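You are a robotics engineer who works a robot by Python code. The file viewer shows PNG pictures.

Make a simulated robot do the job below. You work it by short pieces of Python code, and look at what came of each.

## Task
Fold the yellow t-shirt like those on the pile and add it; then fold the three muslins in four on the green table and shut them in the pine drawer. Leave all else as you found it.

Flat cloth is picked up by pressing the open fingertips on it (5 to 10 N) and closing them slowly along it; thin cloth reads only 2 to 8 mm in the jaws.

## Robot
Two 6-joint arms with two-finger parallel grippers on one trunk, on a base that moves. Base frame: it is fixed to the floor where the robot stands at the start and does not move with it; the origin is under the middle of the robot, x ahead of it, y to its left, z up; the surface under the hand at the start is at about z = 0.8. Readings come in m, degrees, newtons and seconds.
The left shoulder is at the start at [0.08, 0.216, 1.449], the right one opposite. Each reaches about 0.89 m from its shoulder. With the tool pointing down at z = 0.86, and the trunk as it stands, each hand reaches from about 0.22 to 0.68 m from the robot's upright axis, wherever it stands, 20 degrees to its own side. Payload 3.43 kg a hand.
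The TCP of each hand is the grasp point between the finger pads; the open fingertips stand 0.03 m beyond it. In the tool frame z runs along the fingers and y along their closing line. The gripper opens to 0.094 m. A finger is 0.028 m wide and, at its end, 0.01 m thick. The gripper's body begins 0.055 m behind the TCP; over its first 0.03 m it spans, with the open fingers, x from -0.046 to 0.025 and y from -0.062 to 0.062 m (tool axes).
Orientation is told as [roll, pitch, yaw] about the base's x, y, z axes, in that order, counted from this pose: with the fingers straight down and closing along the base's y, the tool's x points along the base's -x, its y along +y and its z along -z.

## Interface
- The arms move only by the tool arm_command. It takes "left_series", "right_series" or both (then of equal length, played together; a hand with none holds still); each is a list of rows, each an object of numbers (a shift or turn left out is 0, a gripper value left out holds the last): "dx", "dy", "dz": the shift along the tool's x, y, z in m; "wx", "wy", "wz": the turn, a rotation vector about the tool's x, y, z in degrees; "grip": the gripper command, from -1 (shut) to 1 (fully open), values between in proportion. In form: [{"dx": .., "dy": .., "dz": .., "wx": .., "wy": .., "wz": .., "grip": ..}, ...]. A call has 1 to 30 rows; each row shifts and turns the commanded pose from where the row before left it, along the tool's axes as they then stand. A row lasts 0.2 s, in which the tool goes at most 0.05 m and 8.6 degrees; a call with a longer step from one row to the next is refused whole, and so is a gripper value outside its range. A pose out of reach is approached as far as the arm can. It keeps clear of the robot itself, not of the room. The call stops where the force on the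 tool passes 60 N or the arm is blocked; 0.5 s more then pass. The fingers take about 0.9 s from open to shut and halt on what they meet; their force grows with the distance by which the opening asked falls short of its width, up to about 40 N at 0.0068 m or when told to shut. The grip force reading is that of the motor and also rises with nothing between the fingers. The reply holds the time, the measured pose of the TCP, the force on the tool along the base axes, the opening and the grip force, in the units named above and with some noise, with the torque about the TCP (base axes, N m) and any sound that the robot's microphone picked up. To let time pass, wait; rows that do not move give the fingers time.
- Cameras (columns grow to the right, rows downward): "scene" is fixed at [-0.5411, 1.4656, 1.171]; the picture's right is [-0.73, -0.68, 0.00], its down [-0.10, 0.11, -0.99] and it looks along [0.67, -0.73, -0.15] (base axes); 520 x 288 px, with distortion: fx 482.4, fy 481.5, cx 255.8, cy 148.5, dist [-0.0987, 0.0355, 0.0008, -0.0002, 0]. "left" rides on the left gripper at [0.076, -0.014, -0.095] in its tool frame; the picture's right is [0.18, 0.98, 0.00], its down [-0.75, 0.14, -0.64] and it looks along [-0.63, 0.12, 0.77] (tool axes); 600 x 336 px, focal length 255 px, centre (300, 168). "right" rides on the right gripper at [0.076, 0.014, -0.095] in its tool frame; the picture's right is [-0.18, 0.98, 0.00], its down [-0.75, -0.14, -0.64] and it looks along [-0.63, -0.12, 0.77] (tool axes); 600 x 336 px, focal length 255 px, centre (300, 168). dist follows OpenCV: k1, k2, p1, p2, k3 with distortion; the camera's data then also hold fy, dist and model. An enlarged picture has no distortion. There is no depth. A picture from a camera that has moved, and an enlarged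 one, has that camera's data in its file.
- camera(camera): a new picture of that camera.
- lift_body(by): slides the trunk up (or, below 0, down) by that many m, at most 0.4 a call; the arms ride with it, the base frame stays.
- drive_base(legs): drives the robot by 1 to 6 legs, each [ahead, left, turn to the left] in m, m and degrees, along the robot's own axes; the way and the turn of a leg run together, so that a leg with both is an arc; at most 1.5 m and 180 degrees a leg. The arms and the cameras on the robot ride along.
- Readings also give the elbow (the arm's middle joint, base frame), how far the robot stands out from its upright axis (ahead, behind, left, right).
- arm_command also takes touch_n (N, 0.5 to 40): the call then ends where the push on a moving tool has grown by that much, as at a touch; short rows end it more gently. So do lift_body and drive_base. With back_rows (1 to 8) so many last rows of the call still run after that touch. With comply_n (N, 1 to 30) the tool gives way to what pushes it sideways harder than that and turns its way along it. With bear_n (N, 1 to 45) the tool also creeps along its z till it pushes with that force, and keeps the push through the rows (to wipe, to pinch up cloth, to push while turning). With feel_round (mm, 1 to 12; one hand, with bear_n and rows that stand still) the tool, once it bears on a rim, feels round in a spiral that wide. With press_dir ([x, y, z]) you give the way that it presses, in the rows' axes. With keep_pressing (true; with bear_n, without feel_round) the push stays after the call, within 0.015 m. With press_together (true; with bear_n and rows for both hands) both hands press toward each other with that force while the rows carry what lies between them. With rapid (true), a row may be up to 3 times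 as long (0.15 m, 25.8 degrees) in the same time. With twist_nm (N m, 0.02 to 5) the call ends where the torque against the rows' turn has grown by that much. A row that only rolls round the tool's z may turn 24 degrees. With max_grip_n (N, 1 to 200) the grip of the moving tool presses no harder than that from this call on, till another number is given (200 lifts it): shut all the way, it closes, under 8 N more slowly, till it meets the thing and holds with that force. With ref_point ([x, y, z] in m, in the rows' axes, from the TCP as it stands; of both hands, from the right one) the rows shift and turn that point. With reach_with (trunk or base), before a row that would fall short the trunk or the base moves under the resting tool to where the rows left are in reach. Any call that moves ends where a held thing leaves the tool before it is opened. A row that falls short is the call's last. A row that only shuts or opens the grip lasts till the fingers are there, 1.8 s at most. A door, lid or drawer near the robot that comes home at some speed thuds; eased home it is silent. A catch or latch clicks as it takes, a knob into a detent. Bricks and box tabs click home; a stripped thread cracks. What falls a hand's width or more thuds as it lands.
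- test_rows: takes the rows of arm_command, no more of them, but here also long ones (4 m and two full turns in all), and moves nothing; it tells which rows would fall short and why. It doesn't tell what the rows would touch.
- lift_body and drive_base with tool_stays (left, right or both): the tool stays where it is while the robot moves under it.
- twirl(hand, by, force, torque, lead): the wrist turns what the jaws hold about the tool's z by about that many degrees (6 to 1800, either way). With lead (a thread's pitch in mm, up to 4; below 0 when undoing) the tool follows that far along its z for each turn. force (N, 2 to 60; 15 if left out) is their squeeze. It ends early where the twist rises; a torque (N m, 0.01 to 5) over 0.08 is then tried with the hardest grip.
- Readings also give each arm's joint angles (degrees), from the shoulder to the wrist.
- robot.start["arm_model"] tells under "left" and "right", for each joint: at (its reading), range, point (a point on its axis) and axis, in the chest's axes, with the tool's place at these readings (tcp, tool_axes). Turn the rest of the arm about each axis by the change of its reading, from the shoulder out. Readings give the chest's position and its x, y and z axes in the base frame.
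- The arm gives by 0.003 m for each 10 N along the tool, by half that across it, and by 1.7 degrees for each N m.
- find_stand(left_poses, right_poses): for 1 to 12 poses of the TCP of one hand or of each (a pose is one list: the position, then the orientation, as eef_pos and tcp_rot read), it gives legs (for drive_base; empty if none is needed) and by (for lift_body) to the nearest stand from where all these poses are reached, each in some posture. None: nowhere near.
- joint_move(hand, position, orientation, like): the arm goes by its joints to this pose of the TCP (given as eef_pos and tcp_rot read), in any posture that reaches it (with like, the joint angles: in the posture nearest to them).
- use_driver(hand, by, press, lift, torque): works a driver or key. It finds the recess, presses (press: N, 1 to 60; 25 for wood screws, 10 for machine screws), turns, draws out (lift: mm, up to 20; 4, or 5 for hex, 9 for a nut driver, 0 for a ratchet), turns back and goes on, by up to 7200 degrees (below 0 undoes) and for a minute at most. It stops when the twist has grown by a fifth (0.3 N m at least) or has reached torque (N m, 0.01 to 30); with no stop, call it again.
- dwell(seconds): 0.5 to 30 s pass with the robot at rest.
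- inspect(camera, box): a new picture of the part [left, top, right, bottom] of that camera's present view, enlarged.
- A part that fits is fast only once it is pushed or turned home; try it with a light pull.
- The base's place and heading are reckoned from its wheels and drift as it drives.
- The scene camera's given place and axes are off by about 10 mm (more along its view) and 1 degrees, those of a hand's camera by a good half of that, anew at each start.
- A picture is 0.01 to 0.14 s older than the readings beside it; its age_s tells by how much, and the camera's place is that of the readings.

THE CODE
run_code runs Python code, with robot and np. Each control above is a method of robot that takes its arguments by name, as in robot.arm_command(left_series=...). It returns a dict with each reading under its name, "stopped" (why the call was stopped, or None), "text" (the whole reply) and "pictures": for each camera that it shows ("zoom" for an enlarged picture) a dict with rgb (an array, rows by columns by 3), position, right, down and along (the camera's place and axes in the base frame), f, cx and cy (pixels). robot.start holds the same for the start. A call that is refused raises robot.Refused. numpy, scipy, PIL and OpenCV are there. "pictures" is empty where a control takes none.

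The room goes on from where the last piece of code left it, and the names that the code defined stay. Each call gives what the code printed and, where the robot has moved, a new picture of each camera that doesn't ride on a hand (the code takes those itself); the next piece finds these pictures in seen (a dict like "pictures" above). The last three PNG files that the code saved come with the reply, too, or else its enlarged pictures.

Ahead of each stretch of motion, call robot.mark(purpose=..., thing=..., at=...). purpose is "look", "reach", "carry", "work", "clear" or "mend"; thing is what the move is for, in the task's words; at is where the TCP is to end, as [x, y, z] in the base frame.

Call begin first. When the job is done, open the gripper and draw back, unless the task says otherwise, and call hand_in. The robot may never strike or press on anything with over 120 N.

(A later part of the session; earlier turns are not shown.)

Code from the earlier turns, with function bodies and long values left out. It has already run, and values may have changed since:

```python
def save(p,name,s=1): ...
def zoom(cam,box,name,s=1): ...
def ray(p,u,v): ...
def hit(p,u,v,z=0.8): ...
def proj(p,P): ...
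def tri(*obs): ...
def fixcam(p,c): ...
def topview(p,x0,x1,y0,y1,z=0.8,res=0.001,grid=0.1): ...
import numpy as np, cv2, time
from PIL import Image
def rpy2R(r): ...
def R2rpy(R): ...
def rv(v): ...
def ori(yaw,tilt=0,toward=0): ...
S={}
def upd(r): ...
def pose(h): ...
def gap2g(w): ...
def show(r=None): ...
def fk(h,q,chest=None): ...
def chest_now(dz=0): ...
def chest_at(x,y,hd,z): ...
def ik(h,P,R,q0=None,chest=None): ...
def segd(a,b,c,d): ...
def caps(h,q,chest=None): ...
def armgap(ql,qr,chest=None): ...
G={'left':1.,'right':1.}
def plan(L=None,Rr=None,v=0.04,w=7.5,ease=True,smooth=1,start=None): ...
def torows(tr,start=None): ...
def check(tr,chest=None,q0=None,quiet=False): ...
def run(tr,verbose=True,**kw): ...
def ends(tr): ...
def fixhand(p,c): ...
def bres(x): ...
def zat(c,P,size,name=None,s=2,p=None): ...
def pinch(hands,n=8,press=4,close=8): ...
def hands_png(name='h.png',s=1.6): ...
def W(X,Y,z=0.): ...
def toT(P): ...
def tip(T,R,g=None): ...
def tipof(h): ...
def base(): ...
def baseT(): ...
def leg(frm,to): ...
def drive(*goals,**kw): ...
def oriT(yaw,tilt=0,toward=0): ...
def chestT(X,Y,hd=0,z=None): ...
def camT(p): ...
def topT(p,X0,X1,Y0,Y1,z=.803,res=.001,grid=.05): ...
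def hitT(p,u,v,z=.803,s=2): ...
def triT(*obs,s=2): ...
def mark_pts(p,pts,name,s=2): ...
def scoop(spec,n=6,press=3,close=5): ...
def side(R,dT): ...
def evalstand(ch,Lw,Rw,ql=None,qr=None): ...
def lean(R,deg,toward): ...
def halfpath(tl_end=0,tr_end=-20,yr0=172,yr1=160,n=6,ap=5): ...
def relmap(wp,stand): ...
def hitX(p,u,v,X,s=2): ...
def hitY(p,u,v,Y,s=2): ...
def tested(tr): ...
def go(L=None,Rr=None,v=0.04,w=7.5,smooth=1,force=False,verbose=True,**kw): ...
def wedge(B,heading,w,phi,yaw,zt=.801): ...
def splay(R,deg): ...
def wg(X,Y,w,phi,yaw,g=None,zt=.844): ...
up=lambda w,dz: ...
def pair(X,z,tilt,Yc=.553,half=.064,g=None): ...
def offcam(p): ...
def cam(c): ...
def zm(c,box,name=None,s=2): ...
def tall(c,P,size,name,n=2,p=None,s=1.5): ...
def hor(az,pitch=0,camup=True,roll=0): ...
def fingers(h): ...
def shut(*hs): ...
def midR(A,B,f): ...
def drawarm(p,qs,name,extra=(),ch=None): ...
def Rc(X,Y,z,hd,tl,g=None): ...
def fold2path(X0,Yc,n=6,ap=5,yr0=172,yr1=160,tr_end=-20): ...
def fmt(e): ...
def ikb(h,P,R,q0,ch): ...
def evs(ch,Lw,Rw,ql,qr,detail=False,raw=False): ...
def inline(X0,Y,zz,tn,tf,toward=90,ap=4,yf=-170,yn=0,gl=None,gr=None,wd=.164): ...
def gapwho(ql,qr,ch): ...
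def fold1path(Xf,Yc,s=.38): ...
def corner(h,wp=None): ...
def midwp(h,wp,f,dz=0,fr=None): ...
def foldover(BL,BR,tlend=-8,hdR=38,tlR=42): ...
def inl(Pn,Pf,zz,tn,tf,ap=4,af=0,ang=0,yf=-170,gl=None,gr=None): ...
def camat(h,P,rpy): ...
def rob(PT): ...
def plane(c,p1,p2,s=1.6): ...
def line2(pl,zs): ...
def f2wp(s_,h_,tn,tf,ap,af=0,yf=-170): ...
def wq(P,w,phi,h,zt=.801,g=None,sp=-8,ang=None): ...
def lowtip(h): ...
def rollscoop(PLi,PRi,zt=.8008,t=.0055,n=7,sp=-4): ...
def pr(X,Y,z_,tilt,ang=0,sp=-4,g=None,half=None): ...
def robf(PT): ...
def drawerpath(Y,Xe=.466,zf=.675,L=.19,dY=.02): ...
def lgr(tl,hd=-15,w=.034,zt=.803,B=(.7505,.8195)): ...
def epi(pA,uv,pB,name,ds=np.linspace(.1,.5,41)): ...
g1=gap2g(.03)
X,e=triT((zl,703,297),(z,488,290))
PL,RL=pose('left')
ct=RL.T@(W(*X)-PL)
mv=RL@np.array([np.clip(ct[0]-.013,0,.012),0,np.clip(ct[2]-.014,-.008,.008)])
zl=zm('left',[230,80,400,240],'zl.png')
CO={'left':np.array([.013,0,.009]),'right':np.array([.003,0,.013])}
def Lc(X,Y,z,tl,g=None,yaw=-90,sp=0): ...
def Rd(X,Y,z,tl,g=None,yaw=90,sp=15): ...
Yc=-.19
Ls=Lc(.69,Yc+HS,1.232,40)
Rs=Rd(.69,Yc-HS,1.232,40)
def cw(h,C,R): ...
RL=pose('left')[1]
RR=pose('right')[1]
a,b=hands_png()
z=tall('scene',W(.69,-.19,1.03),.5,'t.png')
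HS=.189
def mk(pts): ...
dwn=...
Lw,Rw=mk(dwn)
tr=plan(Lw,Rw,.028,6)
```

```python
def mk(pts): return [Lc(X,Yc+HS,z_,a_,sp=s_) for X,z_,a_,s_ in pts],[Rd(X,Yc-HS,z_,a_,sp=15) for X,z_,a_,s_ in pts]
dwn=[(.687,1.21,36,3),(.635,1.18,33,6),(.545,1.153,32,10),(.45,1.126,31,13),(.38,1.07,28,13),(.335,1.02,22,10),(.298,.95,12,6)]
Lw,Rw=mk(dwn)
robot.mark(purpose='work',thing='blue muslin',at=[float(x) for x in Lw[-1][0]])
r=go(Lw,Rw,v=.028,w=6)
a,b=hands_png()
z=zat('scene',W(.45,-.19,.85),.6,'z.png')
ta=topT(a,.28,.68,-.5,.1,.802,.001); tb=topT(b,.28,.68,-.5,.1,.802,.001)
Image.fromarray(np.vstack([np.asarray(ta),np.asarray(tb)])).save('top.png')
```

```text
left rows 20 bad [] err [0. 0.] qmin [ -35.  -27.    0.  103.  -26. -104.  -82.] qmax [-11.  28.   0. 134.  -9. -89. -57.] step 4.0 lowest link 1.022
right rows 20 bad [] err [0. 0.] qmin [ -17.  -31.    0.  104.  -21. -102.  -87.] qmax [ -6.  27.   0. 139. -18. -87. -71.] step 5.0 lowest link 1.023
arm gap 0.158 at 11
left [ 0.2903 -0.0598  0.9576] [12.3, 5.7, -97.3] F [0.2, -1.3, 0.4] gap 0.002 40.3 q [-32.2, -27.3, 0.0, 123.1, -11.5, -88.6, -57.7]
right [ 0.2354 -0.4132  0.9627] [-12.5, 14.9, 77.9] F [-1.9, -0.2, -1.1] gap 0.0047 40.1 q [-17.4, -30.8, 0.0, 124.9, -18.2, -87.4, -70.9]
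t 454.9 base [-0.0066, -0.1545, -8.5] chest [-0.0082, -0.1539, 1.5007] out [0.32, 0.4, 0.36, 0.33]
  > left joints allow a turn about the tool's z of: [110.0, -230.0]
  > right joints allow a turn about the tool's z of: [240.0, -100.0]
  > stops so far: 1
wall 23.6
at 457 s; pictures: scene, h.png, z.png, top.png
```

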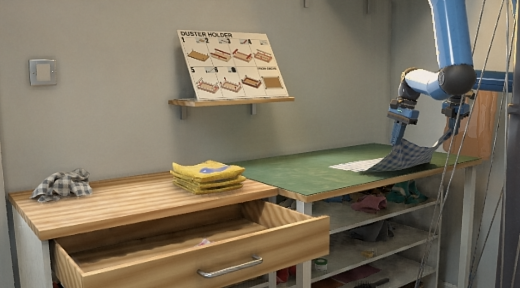

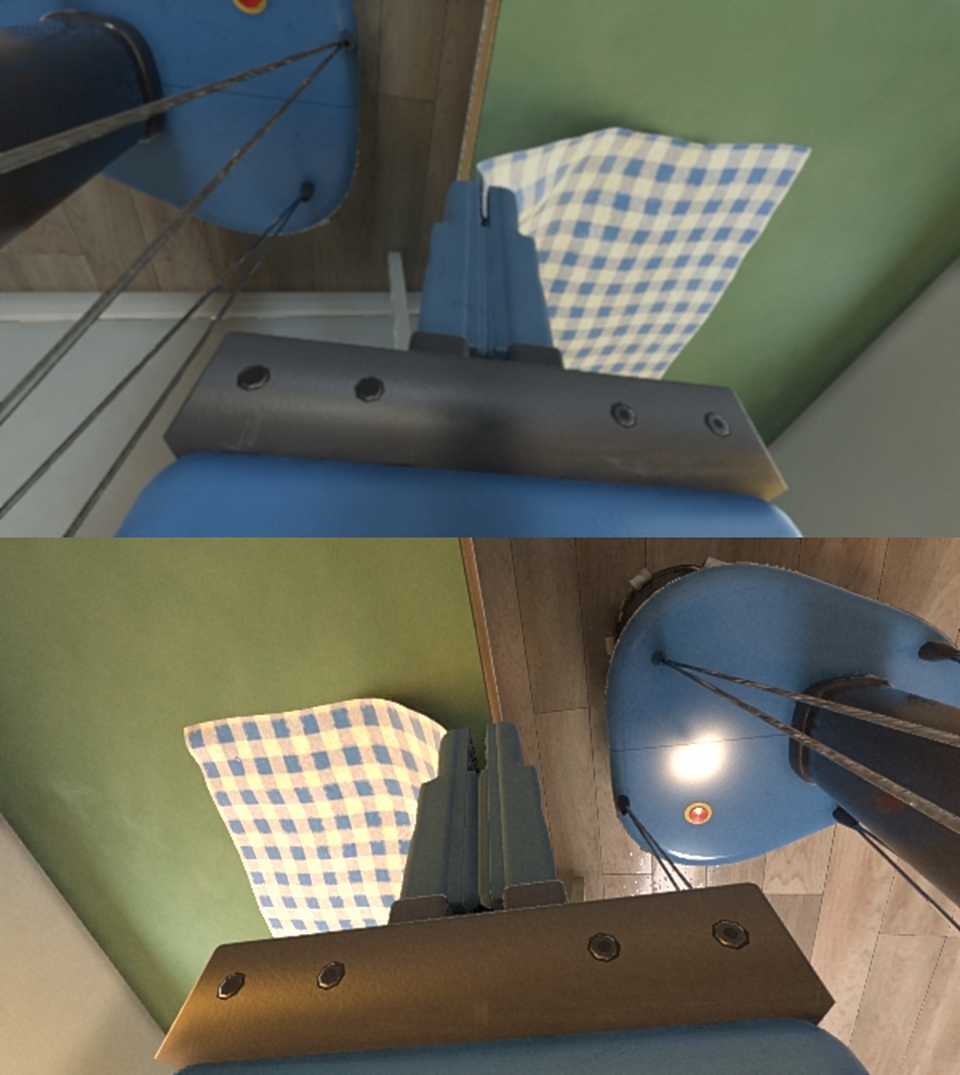

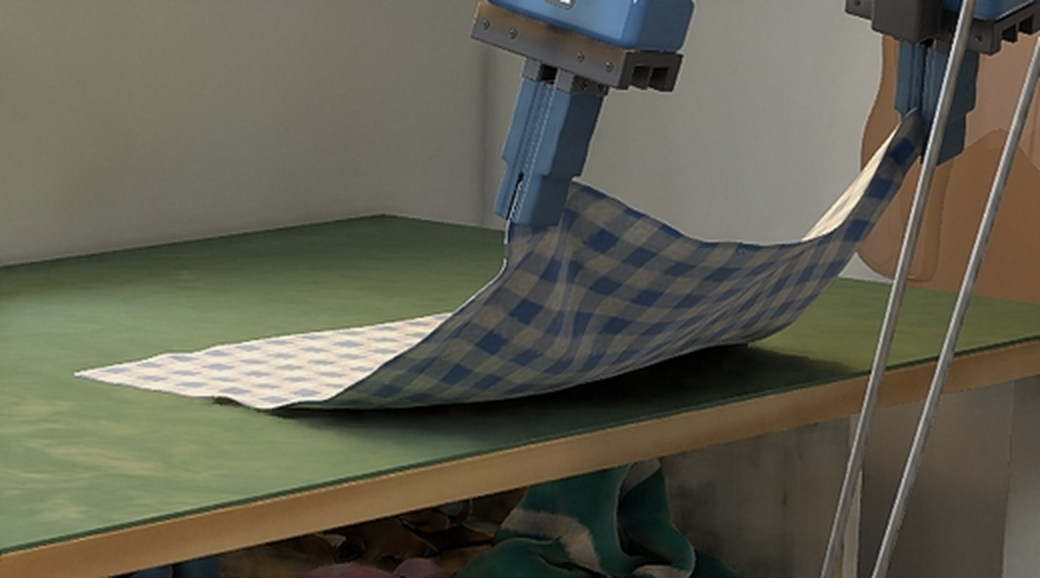

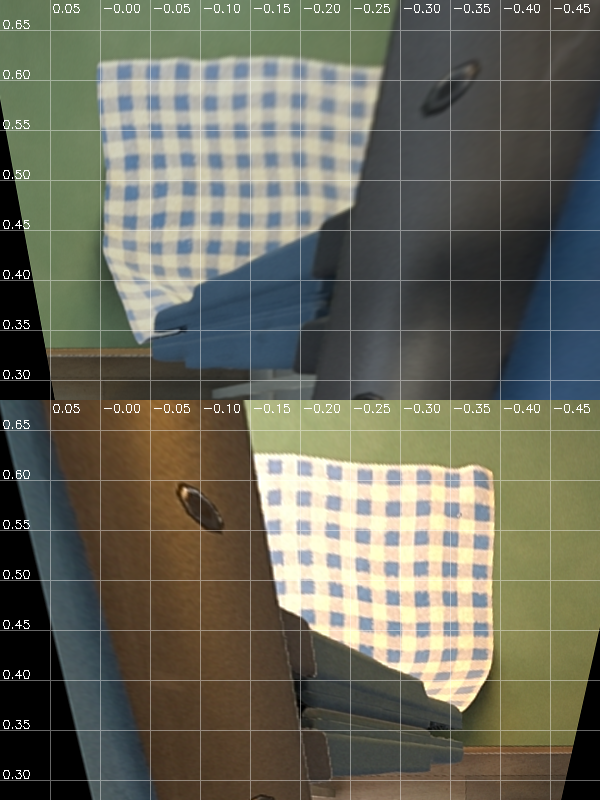

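```python
def f1(BL,BR,d_,z_,tl,k,spr,spl=0):
    YL=Yc+HS+(BL[1]-Yc-HS)*k; YR=Yc-HS+(BR[1]-Yc+HS)*k
    return Lc(BL[0]-d_,YL,z_,tl,sp=spl),Rd(BR[0]-d_,YR,z_+.002,tl,sp=spr)
BL=(.617,-.001); BR=(.611,-.387)
w1=f1(BL,BR,.245,.985,10,.1,18,3)
rest=[f1(BL,BR,.16,.905,6,.4,22),f1(BL,BR,.085,.882,2,.7,26),f1(BL,BR,.04,.85,-3,1,30),f1(BL,BR,.021,.828,-5,1,30)]
b0=baseT(); print(evs(chestT(*b0,1.42),[up(w1[0],-.08)]+[x[0] for x in rest],[up(w1[1],-.08)]+[x[1] for x in rest],[0,0,0,100,0,-90,-80],[0,0,0,100,0,-90,-80]))
robot.mark(purpose='work',thing='blue muslin',at=[float(x) for x in rest[-1][0][0]])
r=go([w1[0]],[w1[1]],v=.026,w=6,verbose=False)
r=upd(robot.lift_body(by=-.08)); print(r['stopped'],S['chest position'])
r=go([x[0] for x in rest[:-1]],[x[1] for x in rest[:-1]],v=.024,w=6)
a,b=hands_png()
z=zat('scene',W(.52,-.19,.83),.55,'z.png')
ta=topT(a,.33,.68,-.5,.1,.802,.001); tb=topT(b,.33,.68,-.5,.1,.802,.001)
Image.fromarray(np.vstack([np.asarray(ta),np.asarray(tb)])).save('top.png')
```

```text
e[0. 0.] gap0.163@3 elb[50. 45.] wr[-102. -104.] roll[82. 83.]
None [-0.008, -0.1539, 1.4206]
left rows 11 bad [] err [0. 0.] qmin [ -18.  -11.    0.   65.   -5. -101.  -81.] qmax [ -9.  24.   0. 118.   0. -92. -73.] step 8.0 lowest link 0.927
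right rows 11 bad [] err [0. 0.] qmin [ -13.  -13.    0.   61.  -29. -103.  -83.] qmax [-11.  24.   0. 119. -21. -93. -79.] step 9.0 lowest link 0.915
arm gap 0.163 at 10
left [ 0.5684 -0.102   0.8586] [-3.1, -0.5, -98.8] F [-1.5, -1.6, 0.5] gap 0.002 40.0 q [-8.9, 24.3, 0.0, 64.8, 0.9, -92.1, -81.4]
right [ 0.5073 -0.46    0.862 ] [3.4, 30.0, 83.3] F [0.4, 0.0, -1.0] gap 0.0047 40.3 q [-10.8, 23.7, 0.0, 61.4, -29.0, -93.5, -79.8]
t 463.6 base [-0.0066, -0.1545, -8.5] chest [-0.0081, -0.154, 1.4206] out [0.62, 0.4, 0.34, 0.33]
  > left joints allow a turn about the tool's z of: [90.0, -250.0]
  > right joints allow a turn about the tool's z of: [250.0, -90.0]
  > stops so far: 1
wall 15.6
at 465 s; pictures: scene, h.png, z.png, top.png
```

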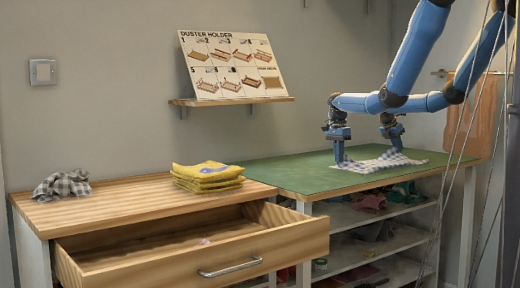

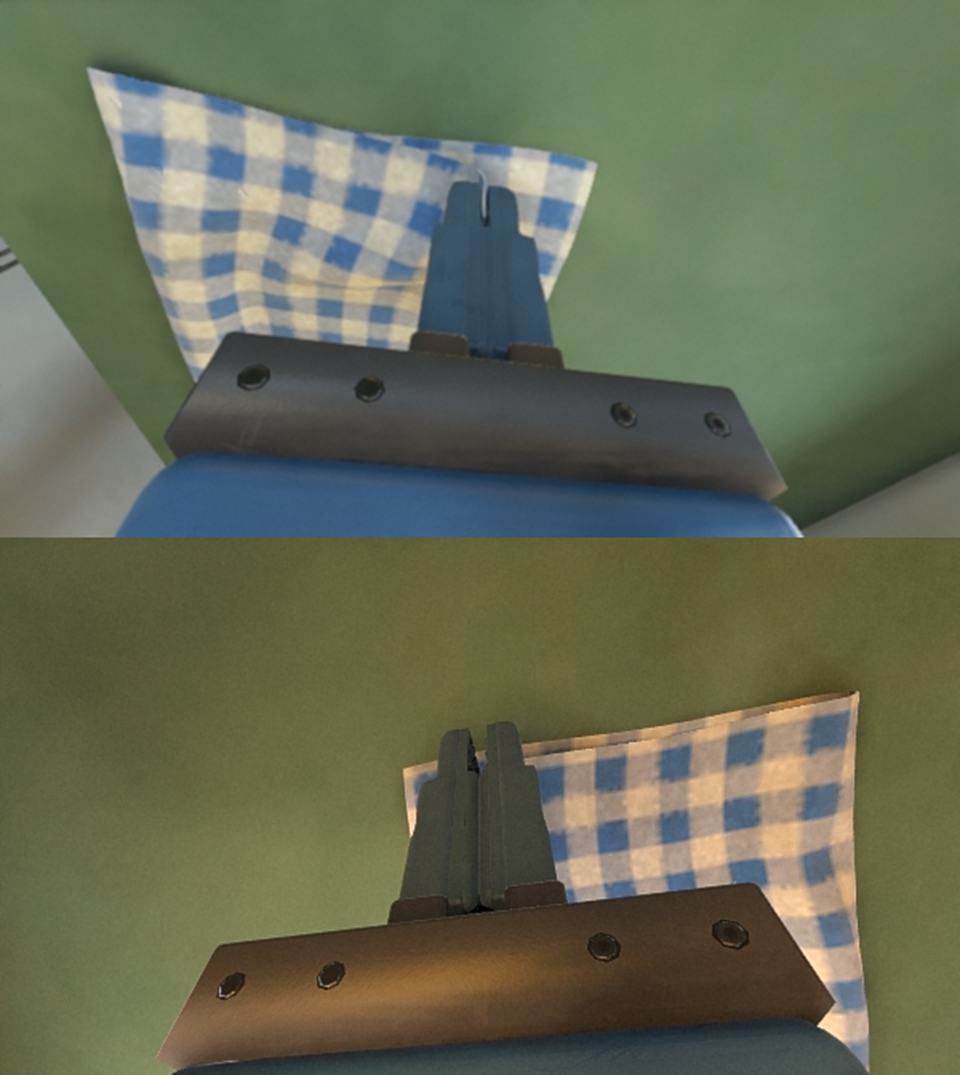

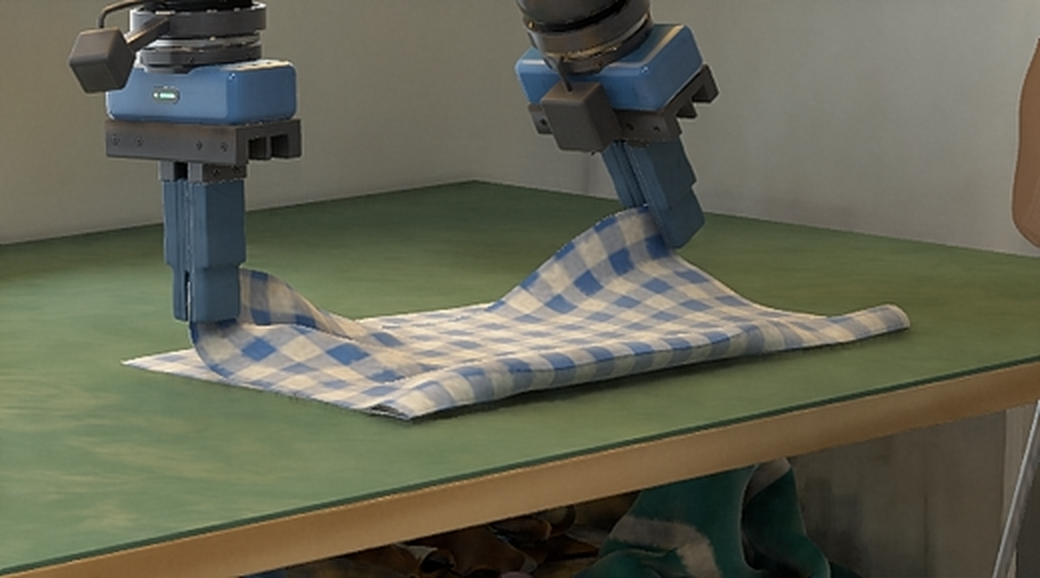

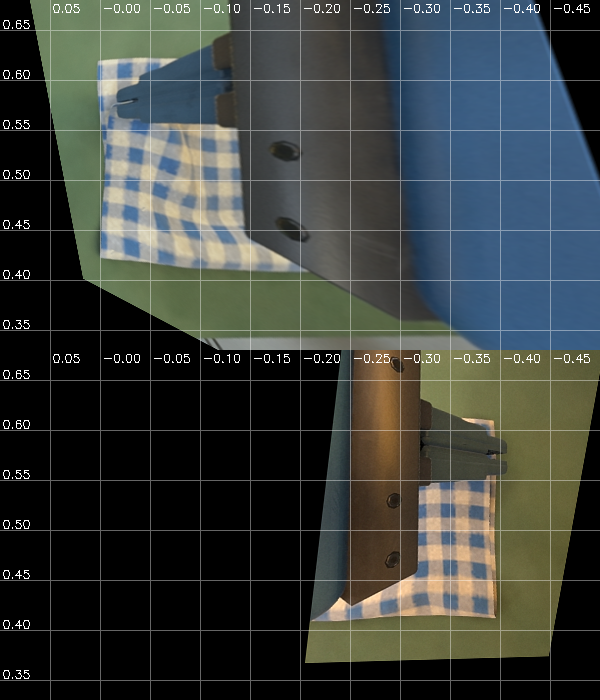

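```python
l_,r_=f1(BL,BR,.018,.828,-5,1,30); g1=gap2g(.022)
ST2=(.09,-.145,-30)
lh,rh=inl((.433,-.395),(.60,-.393),.905,5,0,ap=9,ang=0,gl=gap2g(.055),gr=gap2g(.055))
lh0,rh0=relmap(lh,ST2),relmap(rh,ST2)
l1_=Lc(BL[0]+.012,BL[1],.830,1,g=g1); r1_=Rd(BR[0]+.012,BR[1],.832,2,sp=28,g=g1)
l2_=(l1_[0]+W(.003,-.008,.045),midR(l1_[1],lh0[1],.15),None); r2_=(r1_[0]+W(-.005,0,.05),midR(r1_[1],rh0[1],.15),None)
Lw=[l_,l_[:2]+(g1,),l_[:2]+(g1,),l1_]; Rw=[r_,r_[:2]+(g1,),r_[:2]+(g1,),r1_]
tr=plan(Lw+[l2_,lh0],Rw+[r2_,rh0],.025,8); ok,_=check(tr); t=tested(tr); print(t)
if ok and 'short' not in t:
    robot.mark(purpose='work',thing='blue muslin',at=[float(x) for x in l_[0]])
    r=go(Lw,Rw,v=.012,w=4,verbose=False)
    robot.mark(purpose='clear',thing='blue muslin',at=[float(x) for x in lh0[0]])
    r=go([l2_,lh0],[r2_,rh0],v=.03,w=8)
    a,b=hands_png()
    z=zat('scene',W(.52,-.19,.83),.55,'z.png')
    ta=topT(a,.35,.68,-.5,.1,.803,.001); tb=topT(b,.35,.68,-.5,.1,.803,.001)
    Image.fromarray(np.vstack([np.asarray(ta),np.asarray(tb)])).save('top.png')
```

```text
left rows 17 bad [] err [0. 0.] qmin [ -20.   27.    0.   48.   -0. -101. -120.] qmax [ -8.  33.   0.  74.   1. -82. -82.] step 6.0 lowest link 0.906
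right rows 17 bad [] err [0. 0.] qmin [ -23.    0.    0.   44.  -29. -106.  -78.] qmax [ -8.  32.   0. 110.   6. -84.  -6.] step 8.0 lowest link 0.894
arm gap 0.07 at 16
every row is in reach
left rows 12 bad [] err [0. 0.] qmin [ -20.   27.    0.   52.   -0. -101. -120.] qmax [ -9.  32.   0.  74.   0. -84. -85.] step 4.0 lowest link 0.931
right rows 12 bad [] err [0. 0.] qmin [ -23.    0.    0.   53.  -25. -106.  -74.] qmax [ -8.  31.   0. 110.   6. -87.  -6.] step 8.0 lowest link 0.926
arm gap 0.07 at 11
left [ 0.5588 -0.1977  0.9349] [-0.1, 0.0, -148.3] F [0.1, -1.4, 0.5] gap 0.0546 0.0 q [-19.8, 27.3, 0.0, 73.8, -0.1, -101.2, -119.9]
right [ 0.4006 -0.2646  0.9337] [4.6, -8.8, 21.5] F [0.1, -1.0, -2.2] gap 0.0542 0.1 q [-23.1, 0.3, 0.0, 110.3, 5.7, -102.4, -5.7]
t 470.1 base [-0.0066, -0.1545, -8.5] chest [-0.0075, -0.1539, 1.4206] out [0.64, 0.4, 0.34, 0.33]
  > left joints allow a turn about the tool's z of: [50.0, -290.0]
  > right joints allow a turn about the tool's z of: [170.0, -160.0]
  > stops so far: 1
wall 5.3
at 470 s; pictures: scene, h.png, z.png, top.png
```

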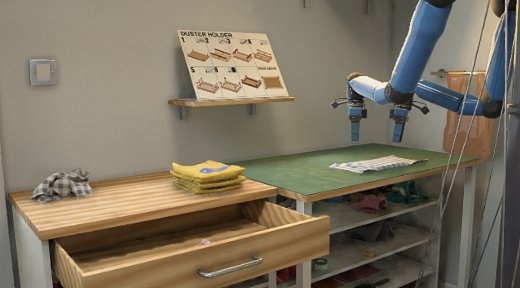

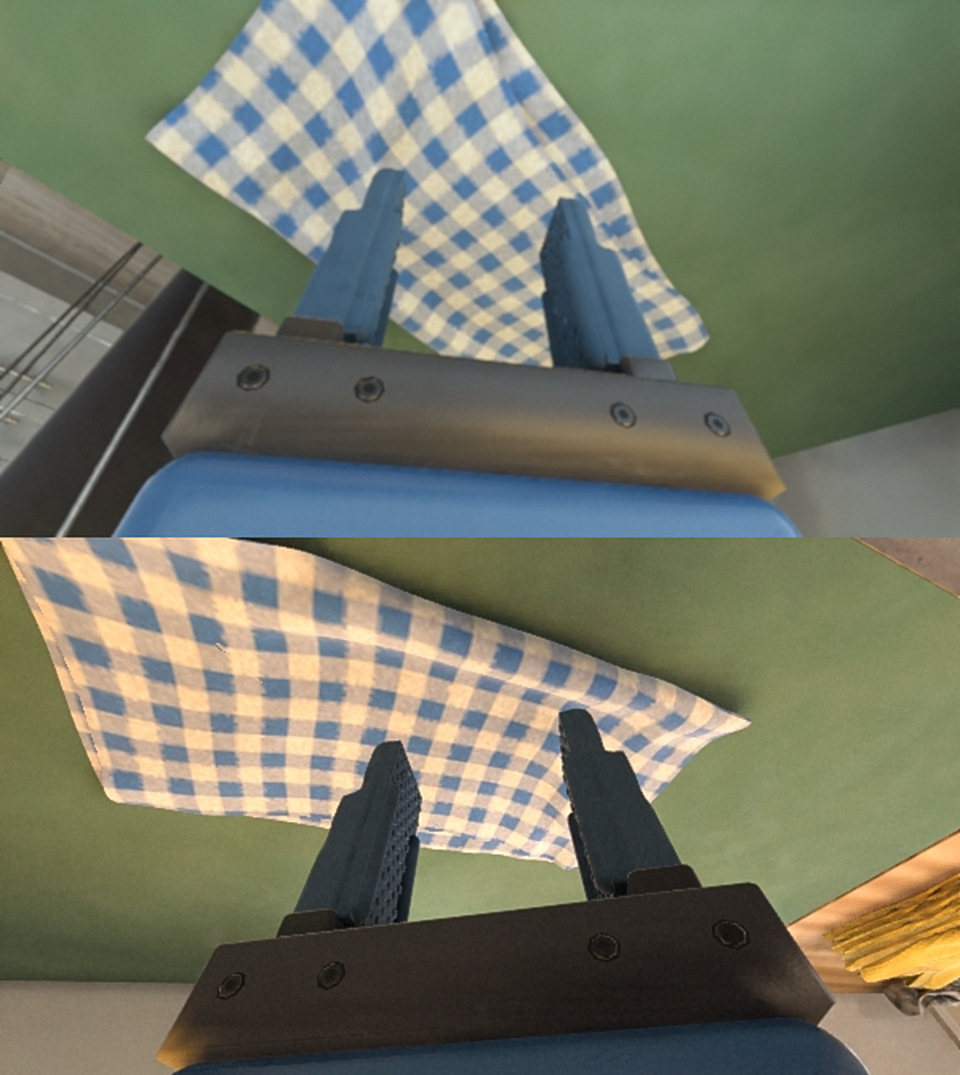

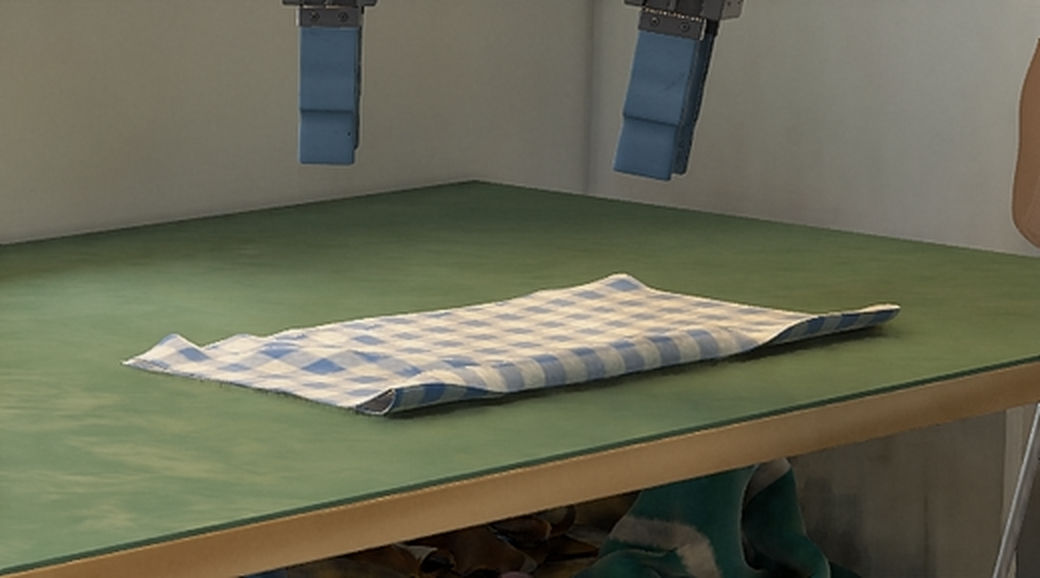

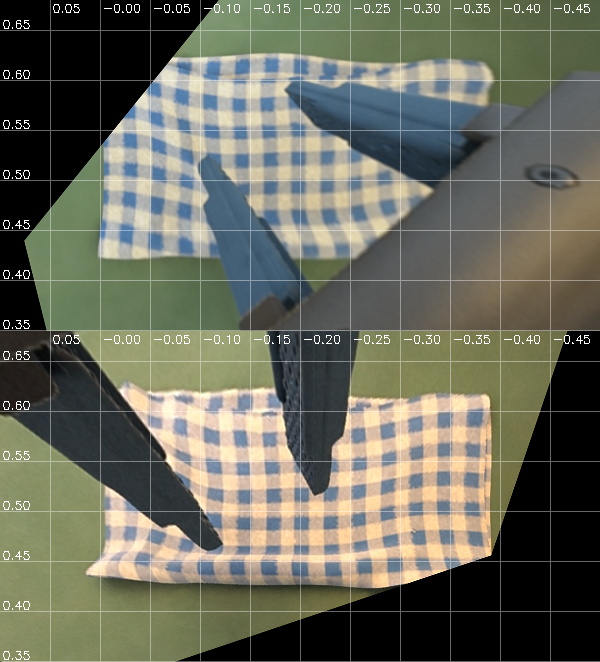

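```python
robot.mark(purpose='reach',thing='blue muslin, short edge',at=[float(x) for x in lh[0]])
r=drive(ST2); print(r['stopped'],toT(tipof('left')),toT(tipof('right')))
a,b=hands_png()
ta=topT(a,.36,.68,-.5,-.1,.803,.0007); tb=topT(b,.36,.68,-.5,-.1,.803,.0007)
Image.fromarray(np.vstack([np.asarray(ta),np.asarray(tb)])).save('top.png')
```

```text
left [ 0.5348 -0.4791  0.9348] [-0.2, 0.0, -178.3] F [-0.9, -0.6, 0.1] gap 0.0546 0.0 q [-19.8, 27.3, 0.0, 73.8, 0.0, -101.2, -119.9]
right [ 0.3638 -0.4575  0.9334] [4.8, -9.2, -8.6] F [0.9, 0.6, -1.3] gap 0.0542 0.2 q [-22.9, 0.0, 0.0, 110.6, 6.0, -102.0, -5.9]
t 472.4 base [0.0683, -0.1571, -38.6] chest [0.0666, -0.1572, 1.4206] out [0.64, 0.37, 0.37, 0.38]
  > stops so far: 1
baseT [  0.0913  -0.145  -29.9   ]
None [ 0.6011 -0.3926  0.9048] [ 0.4336 -0.3947  0.9039]
at 472 s; pictures: scene, h.png, top.png
```

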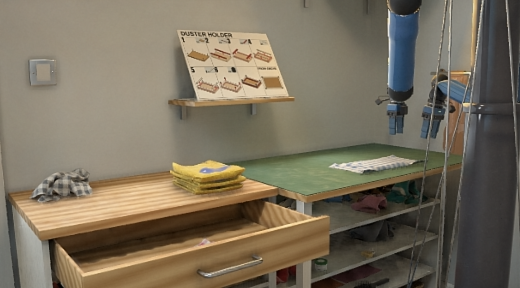

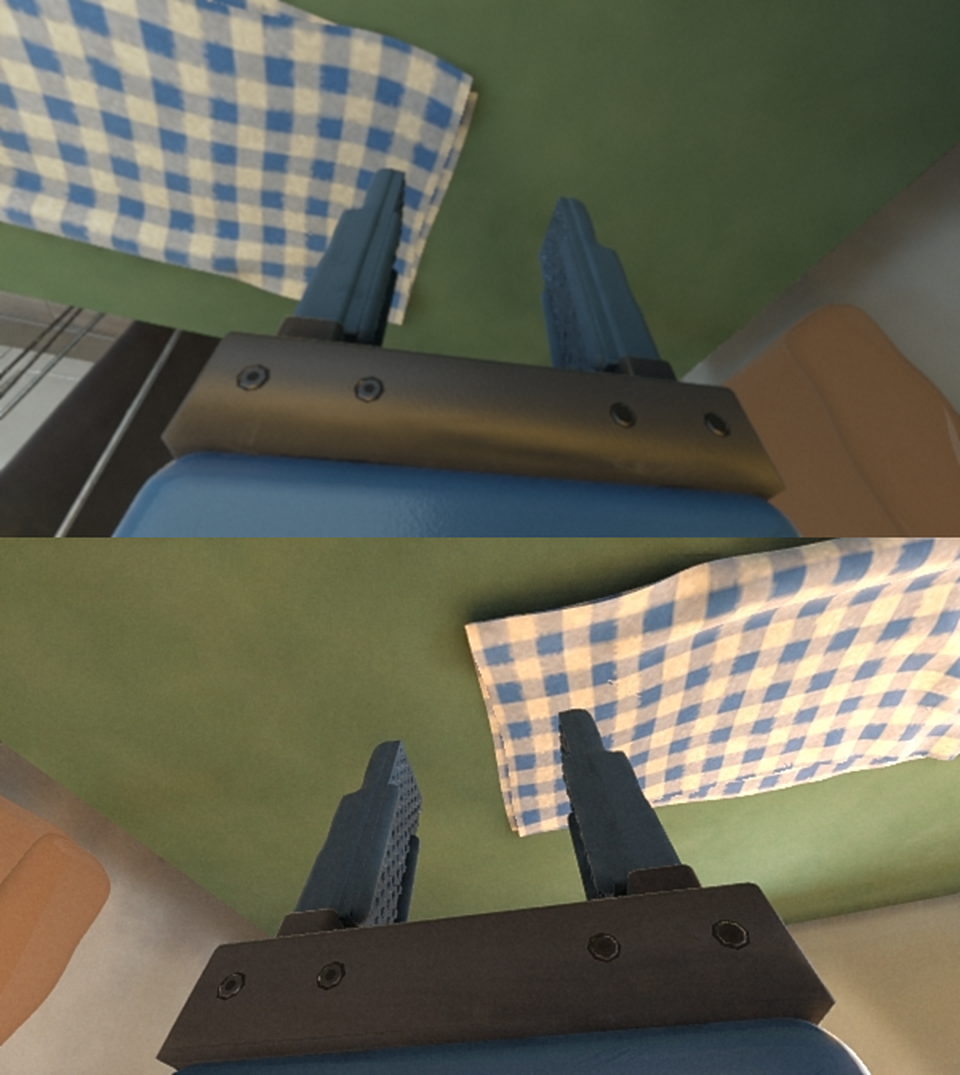

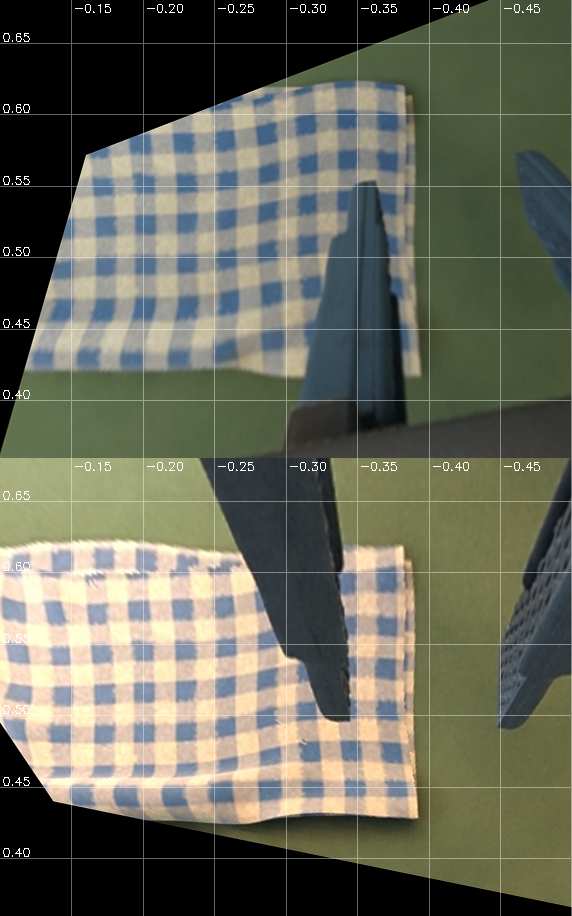

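```python
l_,r_=inl((.439,-.3875),(.598,-.386),.8055,4,3.5,ap=6,ang=0,gl=gap2g(.055),gr=gap2g(.055))
robot.mark(purpose='reach',thing='blue muslin, short edge',at=[float(x) for x in l_[0]])
r=go([up(l_,.02),l_],[up(r_,.02),r_],v=.022,w=5)
print(lowtip('left'),lowtip('right'))
r=scoop({'left':side(pose('left')[1],(0,1)),'right':side(pose('right')[1],(0,1))},n=7,press=4,close=6)
print(toT(tipof('left')),toT(tipof('right')))
zl=zm('left',[200,50,400,220],'zl.png'); zr=zm('right',[200,50,400,220],'zr.png')
z=zat('scene',W(.52,-.36,.82),.3,'z.png')
```

```text
left rows 6 bad [] err [0. 0.] qmin [ -21.   27.    0.   51.   -2.  -98. -120.] qmax [ -20.   30.    0.   70.   -1.  -84. -119.] step 5.0 lowest link 0.903
right rows 6 bad [] err [0. 0.] qmin [-25.   0.   0.  92.   4. -99.  -6.] qmax [-23.   1.   0. 107.   6. -87.  -5.] step 4.0 lowest link 0.902
arm gap 0.047 at 4
left [ 0.5323 -0.4733  0.8353] [-3.1, 0.5, -178.8] F [-0.5, -0.5, 1.6] gap 0.0546 0.1 q [-20.5, 29.7, 0.0, 51.6, -2.0, -83.8, -119.4]
right [ 0.3718 -0.4504  0.8352] [4.1, -6.2, -8.4] F [-0.4, -0.8, -0.6] gap 0.0542 0.0 q [-24.9, 1.3, 0.0, 91.7, 4.6, -87.2, -5.6]
t 474.1 base [0.0683, -0.1571, -38.6] chest [0.0662, -0.1566, 1.4206] out [0.64, 0.37, 0.37, 0.38]
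  > left joints allow a turn about the tool's z of: [50.0, -290.0]
  > right joints allow a turn about the tool's z of: [170.0, -160.0]
  > stops so far: 1
wall 3.1
[0.8067, 0.8034] [0.8017, 0.8061]
left [ 0.5313 -0.4485  0.8317] [-3.2, 0.5, -178.7] F [-0.1, -2.8, 4.5] gap 0.002 5.3 q [-19.0, 25.2, 0.0, 58.4, -2.0, -86.0, -120.9]
right [ 0.3753 -0.4255  0.8328] [3.7, -6.1, -8.5] F [-0.3, -3.2, 4.8] gap 0.002 13.9 q [-29.1, 1.2, 0.0, 91.3, 3.8, -86.5, -1.2]
t 477.3 base [0.0683, -0.1571, -38.6] chest [0.0649, -0.157, 1.4205] out [0.62, 0.37, 0.37, 0.38]
  > left joints allow a turn about the tool's z of: [50.0, -290.0]
  > right joints allow a turn about the tool's z of: [170.0, -170.0]
  > stops so far: 1
[ 0.593  -0.3613  0.8017] [ 0.4385 -0.3619  0.803 ]
at 477 s; pictures: scene, zl.png, zr.png, z.png
```

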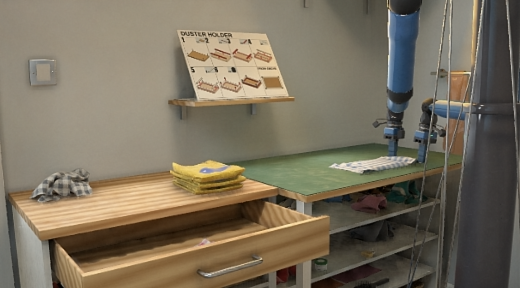

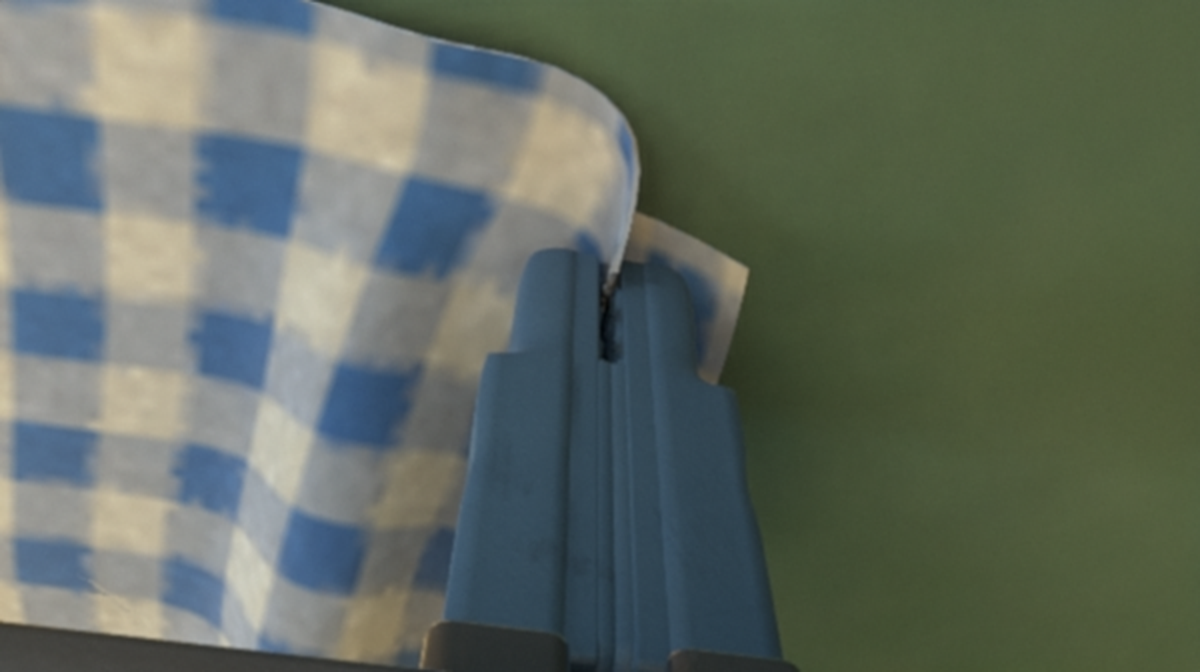

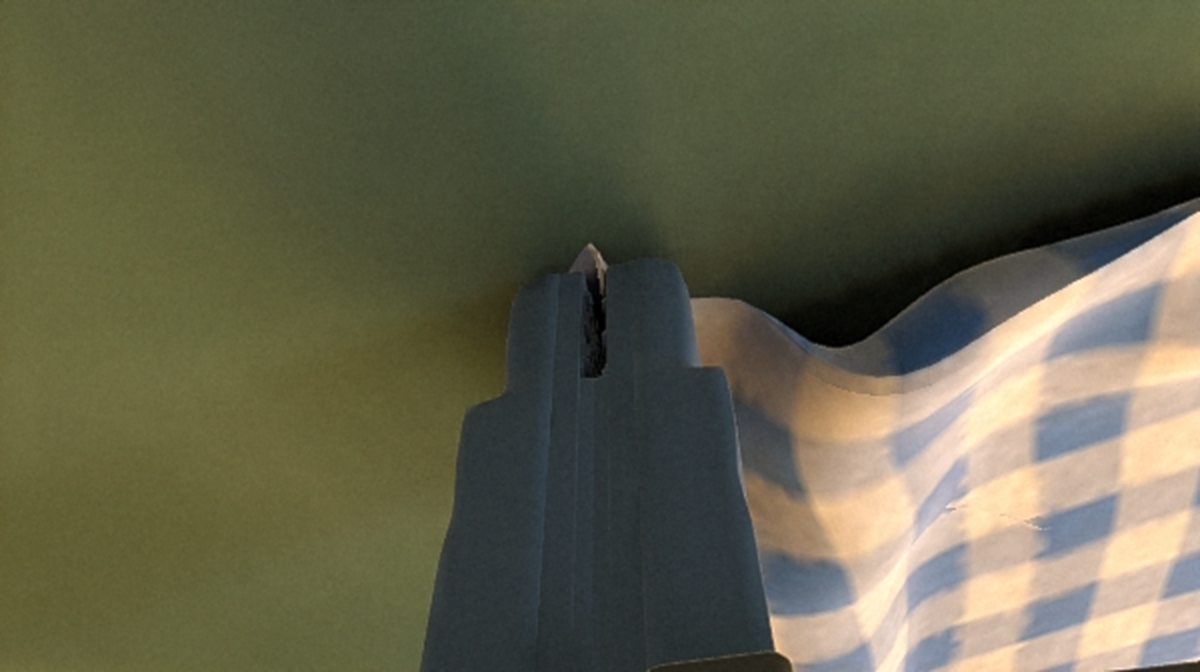

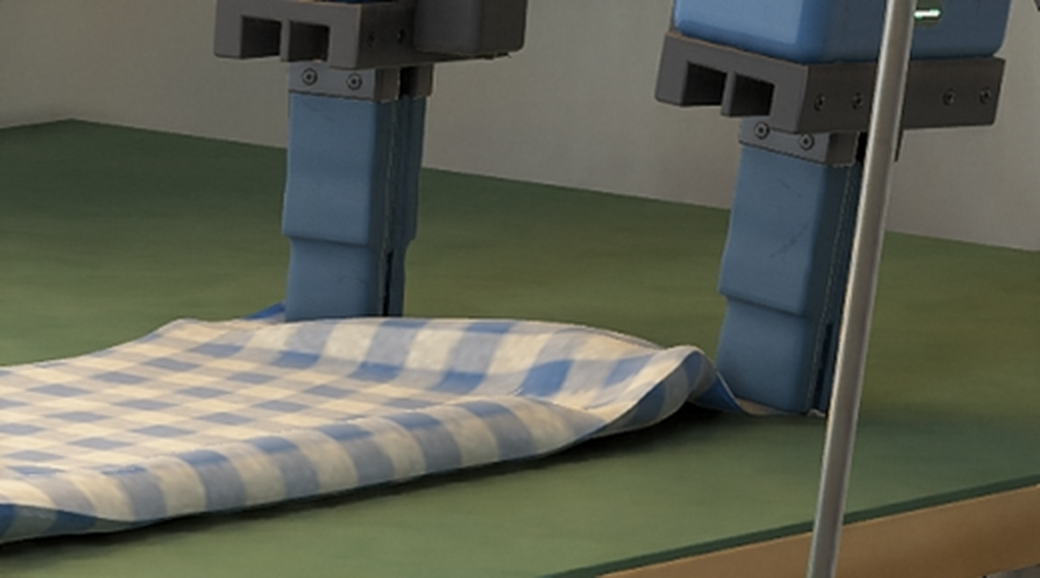

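```python
TL=toT(tipof('left')); TR=toT(tipof('right')); g1=gap2g(.055)
lA,rA=inl((TR[0],TR[1]-.02),(TL[0]+.002,TL[1]-.021),.811,4,.5,ap=7,ang=0,gl=-1.,gr=-1.)
lB=inl((0,0),(.597,-.385),.814,4,.5,gl=g1)[0]; lC=inl((0,0),(.597,-.385),.804,4,.5,gl=g1)[0]
robot.mark(purpose='mend',thing='blue muslin, short edge',at=[float(x) for x in lC[0]])
r=go([lA,lB,lB],[rA,rA,rA],v=.012,w=4)
zl=zm('left',[180,30,440,220],'zl.png'); zr=zm('right',[200,50,400,220],'zr.png')
z=zat('scene',W(.52,-.36,.82),.3,'z.png')
```

```text
left rows 6 bad [] err [0. 0.] qmin [ -20.   26.    0.   57.   -1.  -85. -121.] qmax [ -19.   27.    0.   58.   -0.  -85. -120.] step 1.0 lowest link 0.904
right rows 6 bad [] err [0. 0.] qmin [-27.   1.   0.  92.   4. -87.  -4.] qmax [-26.   1.   0.  93.   4. -87.  -3.] step 1.0 lowest link 0.904
arm gap 0.046 at 0
left [ 0.5314 -0.4701  0.8423] [-0.6, 0.2, -178.6] F [0.5, 0.3, 0.8] gap 0.055 0.0 q [-19.7, 27.0, 0.0, 57.6, -0.5, -85.0, -120.2]
right [ 0.3726 -0.4449  0.8386] [4.2, -6.9, -9.0] F [0.4, 1.3, -1.1] gap 0.002 13.2 q [-25.7, 0.7, 0.0, 92.9, 4.6, -87.0, -4.2]
t 478.7 base [0.0683, -0.1571, -38.6] chest [0.0662, -0.1568, 1.4206] out [0.63, 0.37, 0.37, 0.38]
  > left joints allow a turn about the tool's z of: [50.0, -290.0]
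  > right joints allow a turn about the tool's z of: [170.0, -160.0]
  > stops so far: 1
wall 5.1
at 479 s; pictures: scene, zl.png, zr.png, z.png
```

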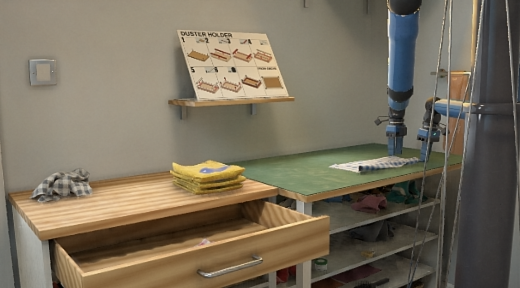

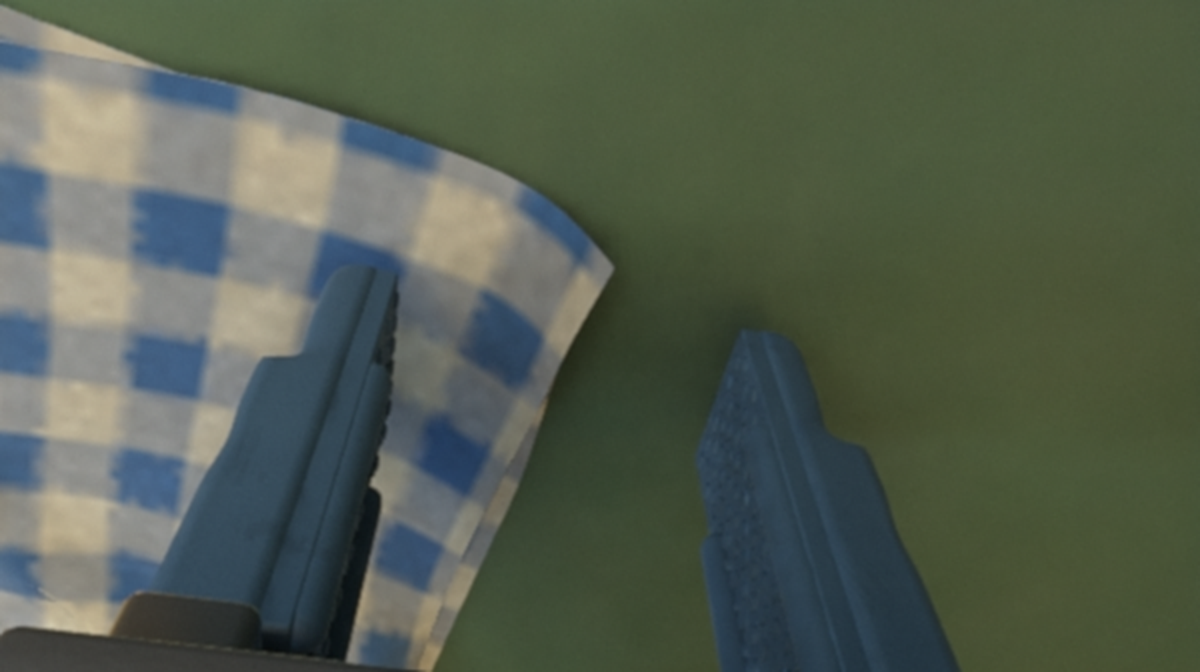

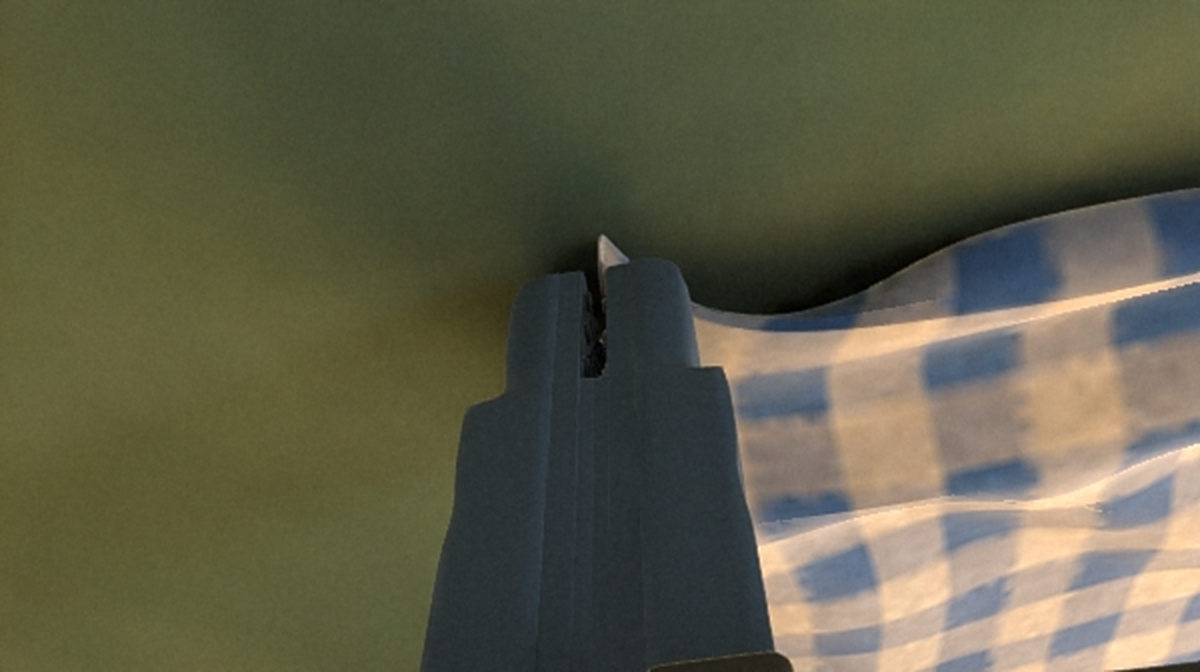

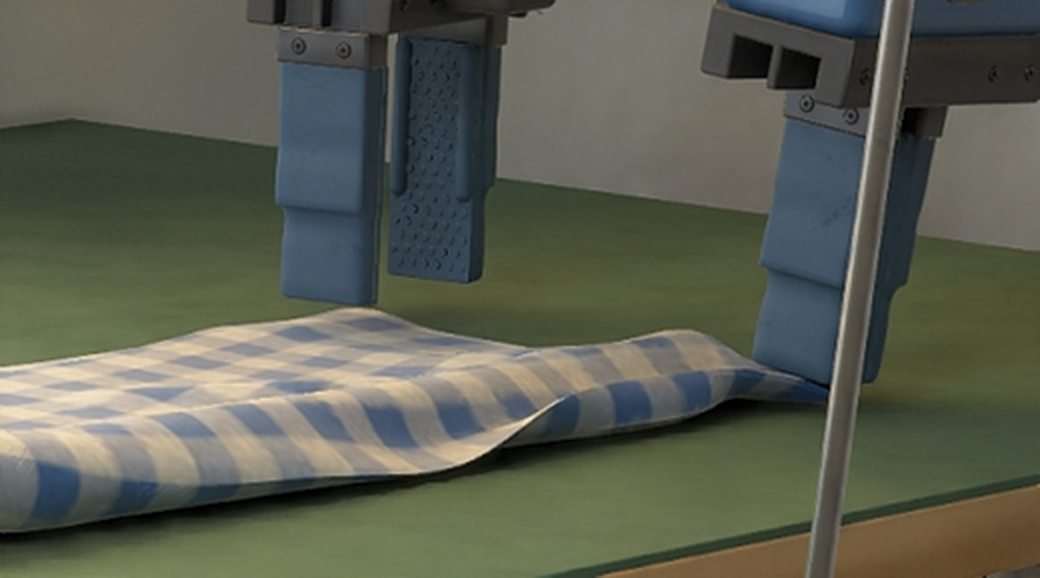

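```python
import inspect as _i
print(baseT(), toT(tipof('left')), toT(tipof('right')))
print(lC)
```

```text
[  0.0913  -0.145  -29.9   ] [ 0.5964 -0.384   0.8123] [ 0.4392 -0.3812  0.8089]
(array([ 0.5319, -0.4711,  0.834 ]), array([[ 0.9997,  0.0227,  0.0013],
       [ 0.0227, -0.9997,  0.0086],
       [ 0.0015, -0.0086, -1.    ]]), 0.17021276595744683)
at 479 s; pictures: none, as the robot has not moved
```

```python
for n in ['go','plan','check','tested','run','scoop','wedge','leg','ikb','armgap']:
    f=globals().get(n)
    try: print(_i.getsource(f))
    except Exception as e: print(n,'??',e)
hands_png()
```

```text
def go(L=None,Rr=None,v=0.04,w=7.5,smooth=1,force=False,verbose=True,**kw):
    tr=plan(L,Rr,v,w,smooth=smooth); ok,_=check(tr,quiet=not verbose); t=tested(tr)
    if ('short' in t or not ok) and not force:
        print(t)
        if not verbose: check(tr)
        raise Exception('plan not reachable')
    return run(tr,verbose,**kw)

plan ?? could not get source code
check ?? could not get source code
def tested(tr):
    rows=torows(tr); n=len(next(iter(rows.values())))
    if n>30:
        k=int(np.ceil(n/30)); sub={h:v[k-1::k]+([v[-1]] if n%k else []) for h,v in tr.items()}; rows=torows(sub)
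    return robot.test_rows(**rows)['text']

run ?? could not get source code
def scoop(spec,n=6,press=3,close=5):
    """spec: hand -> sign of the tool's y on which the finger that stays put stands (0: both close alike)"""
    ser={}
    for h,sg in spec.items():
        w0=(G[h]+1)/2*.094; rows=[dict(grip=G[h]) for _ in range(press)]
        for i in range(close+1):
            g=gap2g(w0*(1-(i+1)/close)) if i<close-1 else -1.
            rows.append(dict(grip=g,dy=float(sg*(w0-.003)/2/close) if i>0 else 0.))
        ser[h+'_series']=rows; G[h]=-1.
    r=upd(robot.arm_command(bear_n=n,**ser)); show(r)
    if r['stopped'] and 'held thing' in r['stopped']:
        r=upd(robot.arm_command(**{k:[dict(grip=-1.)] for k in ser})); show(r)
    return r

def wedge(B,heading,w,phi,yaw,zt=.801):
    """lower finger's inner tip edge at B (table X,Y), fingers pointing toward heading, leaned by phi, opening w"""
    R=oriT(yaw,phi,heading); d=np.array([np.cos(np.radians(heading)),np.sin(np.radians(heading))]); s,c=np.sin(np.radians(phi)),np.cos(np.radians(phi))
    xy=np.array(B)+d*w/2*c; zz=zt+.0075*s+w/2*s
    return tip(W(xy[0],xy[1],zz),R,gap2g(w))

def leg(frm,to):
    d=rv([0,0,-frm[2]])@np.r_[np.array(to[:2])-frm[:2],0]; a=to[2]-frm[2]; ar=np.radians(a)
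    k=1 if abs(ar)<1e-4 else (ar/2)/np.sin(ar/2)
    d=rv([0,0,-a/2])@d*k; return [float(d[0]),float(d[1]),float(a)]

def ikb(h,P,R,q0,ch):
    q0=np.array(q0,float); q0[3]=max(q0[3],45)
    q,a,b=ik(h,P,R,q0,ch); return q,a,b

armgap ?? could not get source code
at 479 s; pictures: h.png
```

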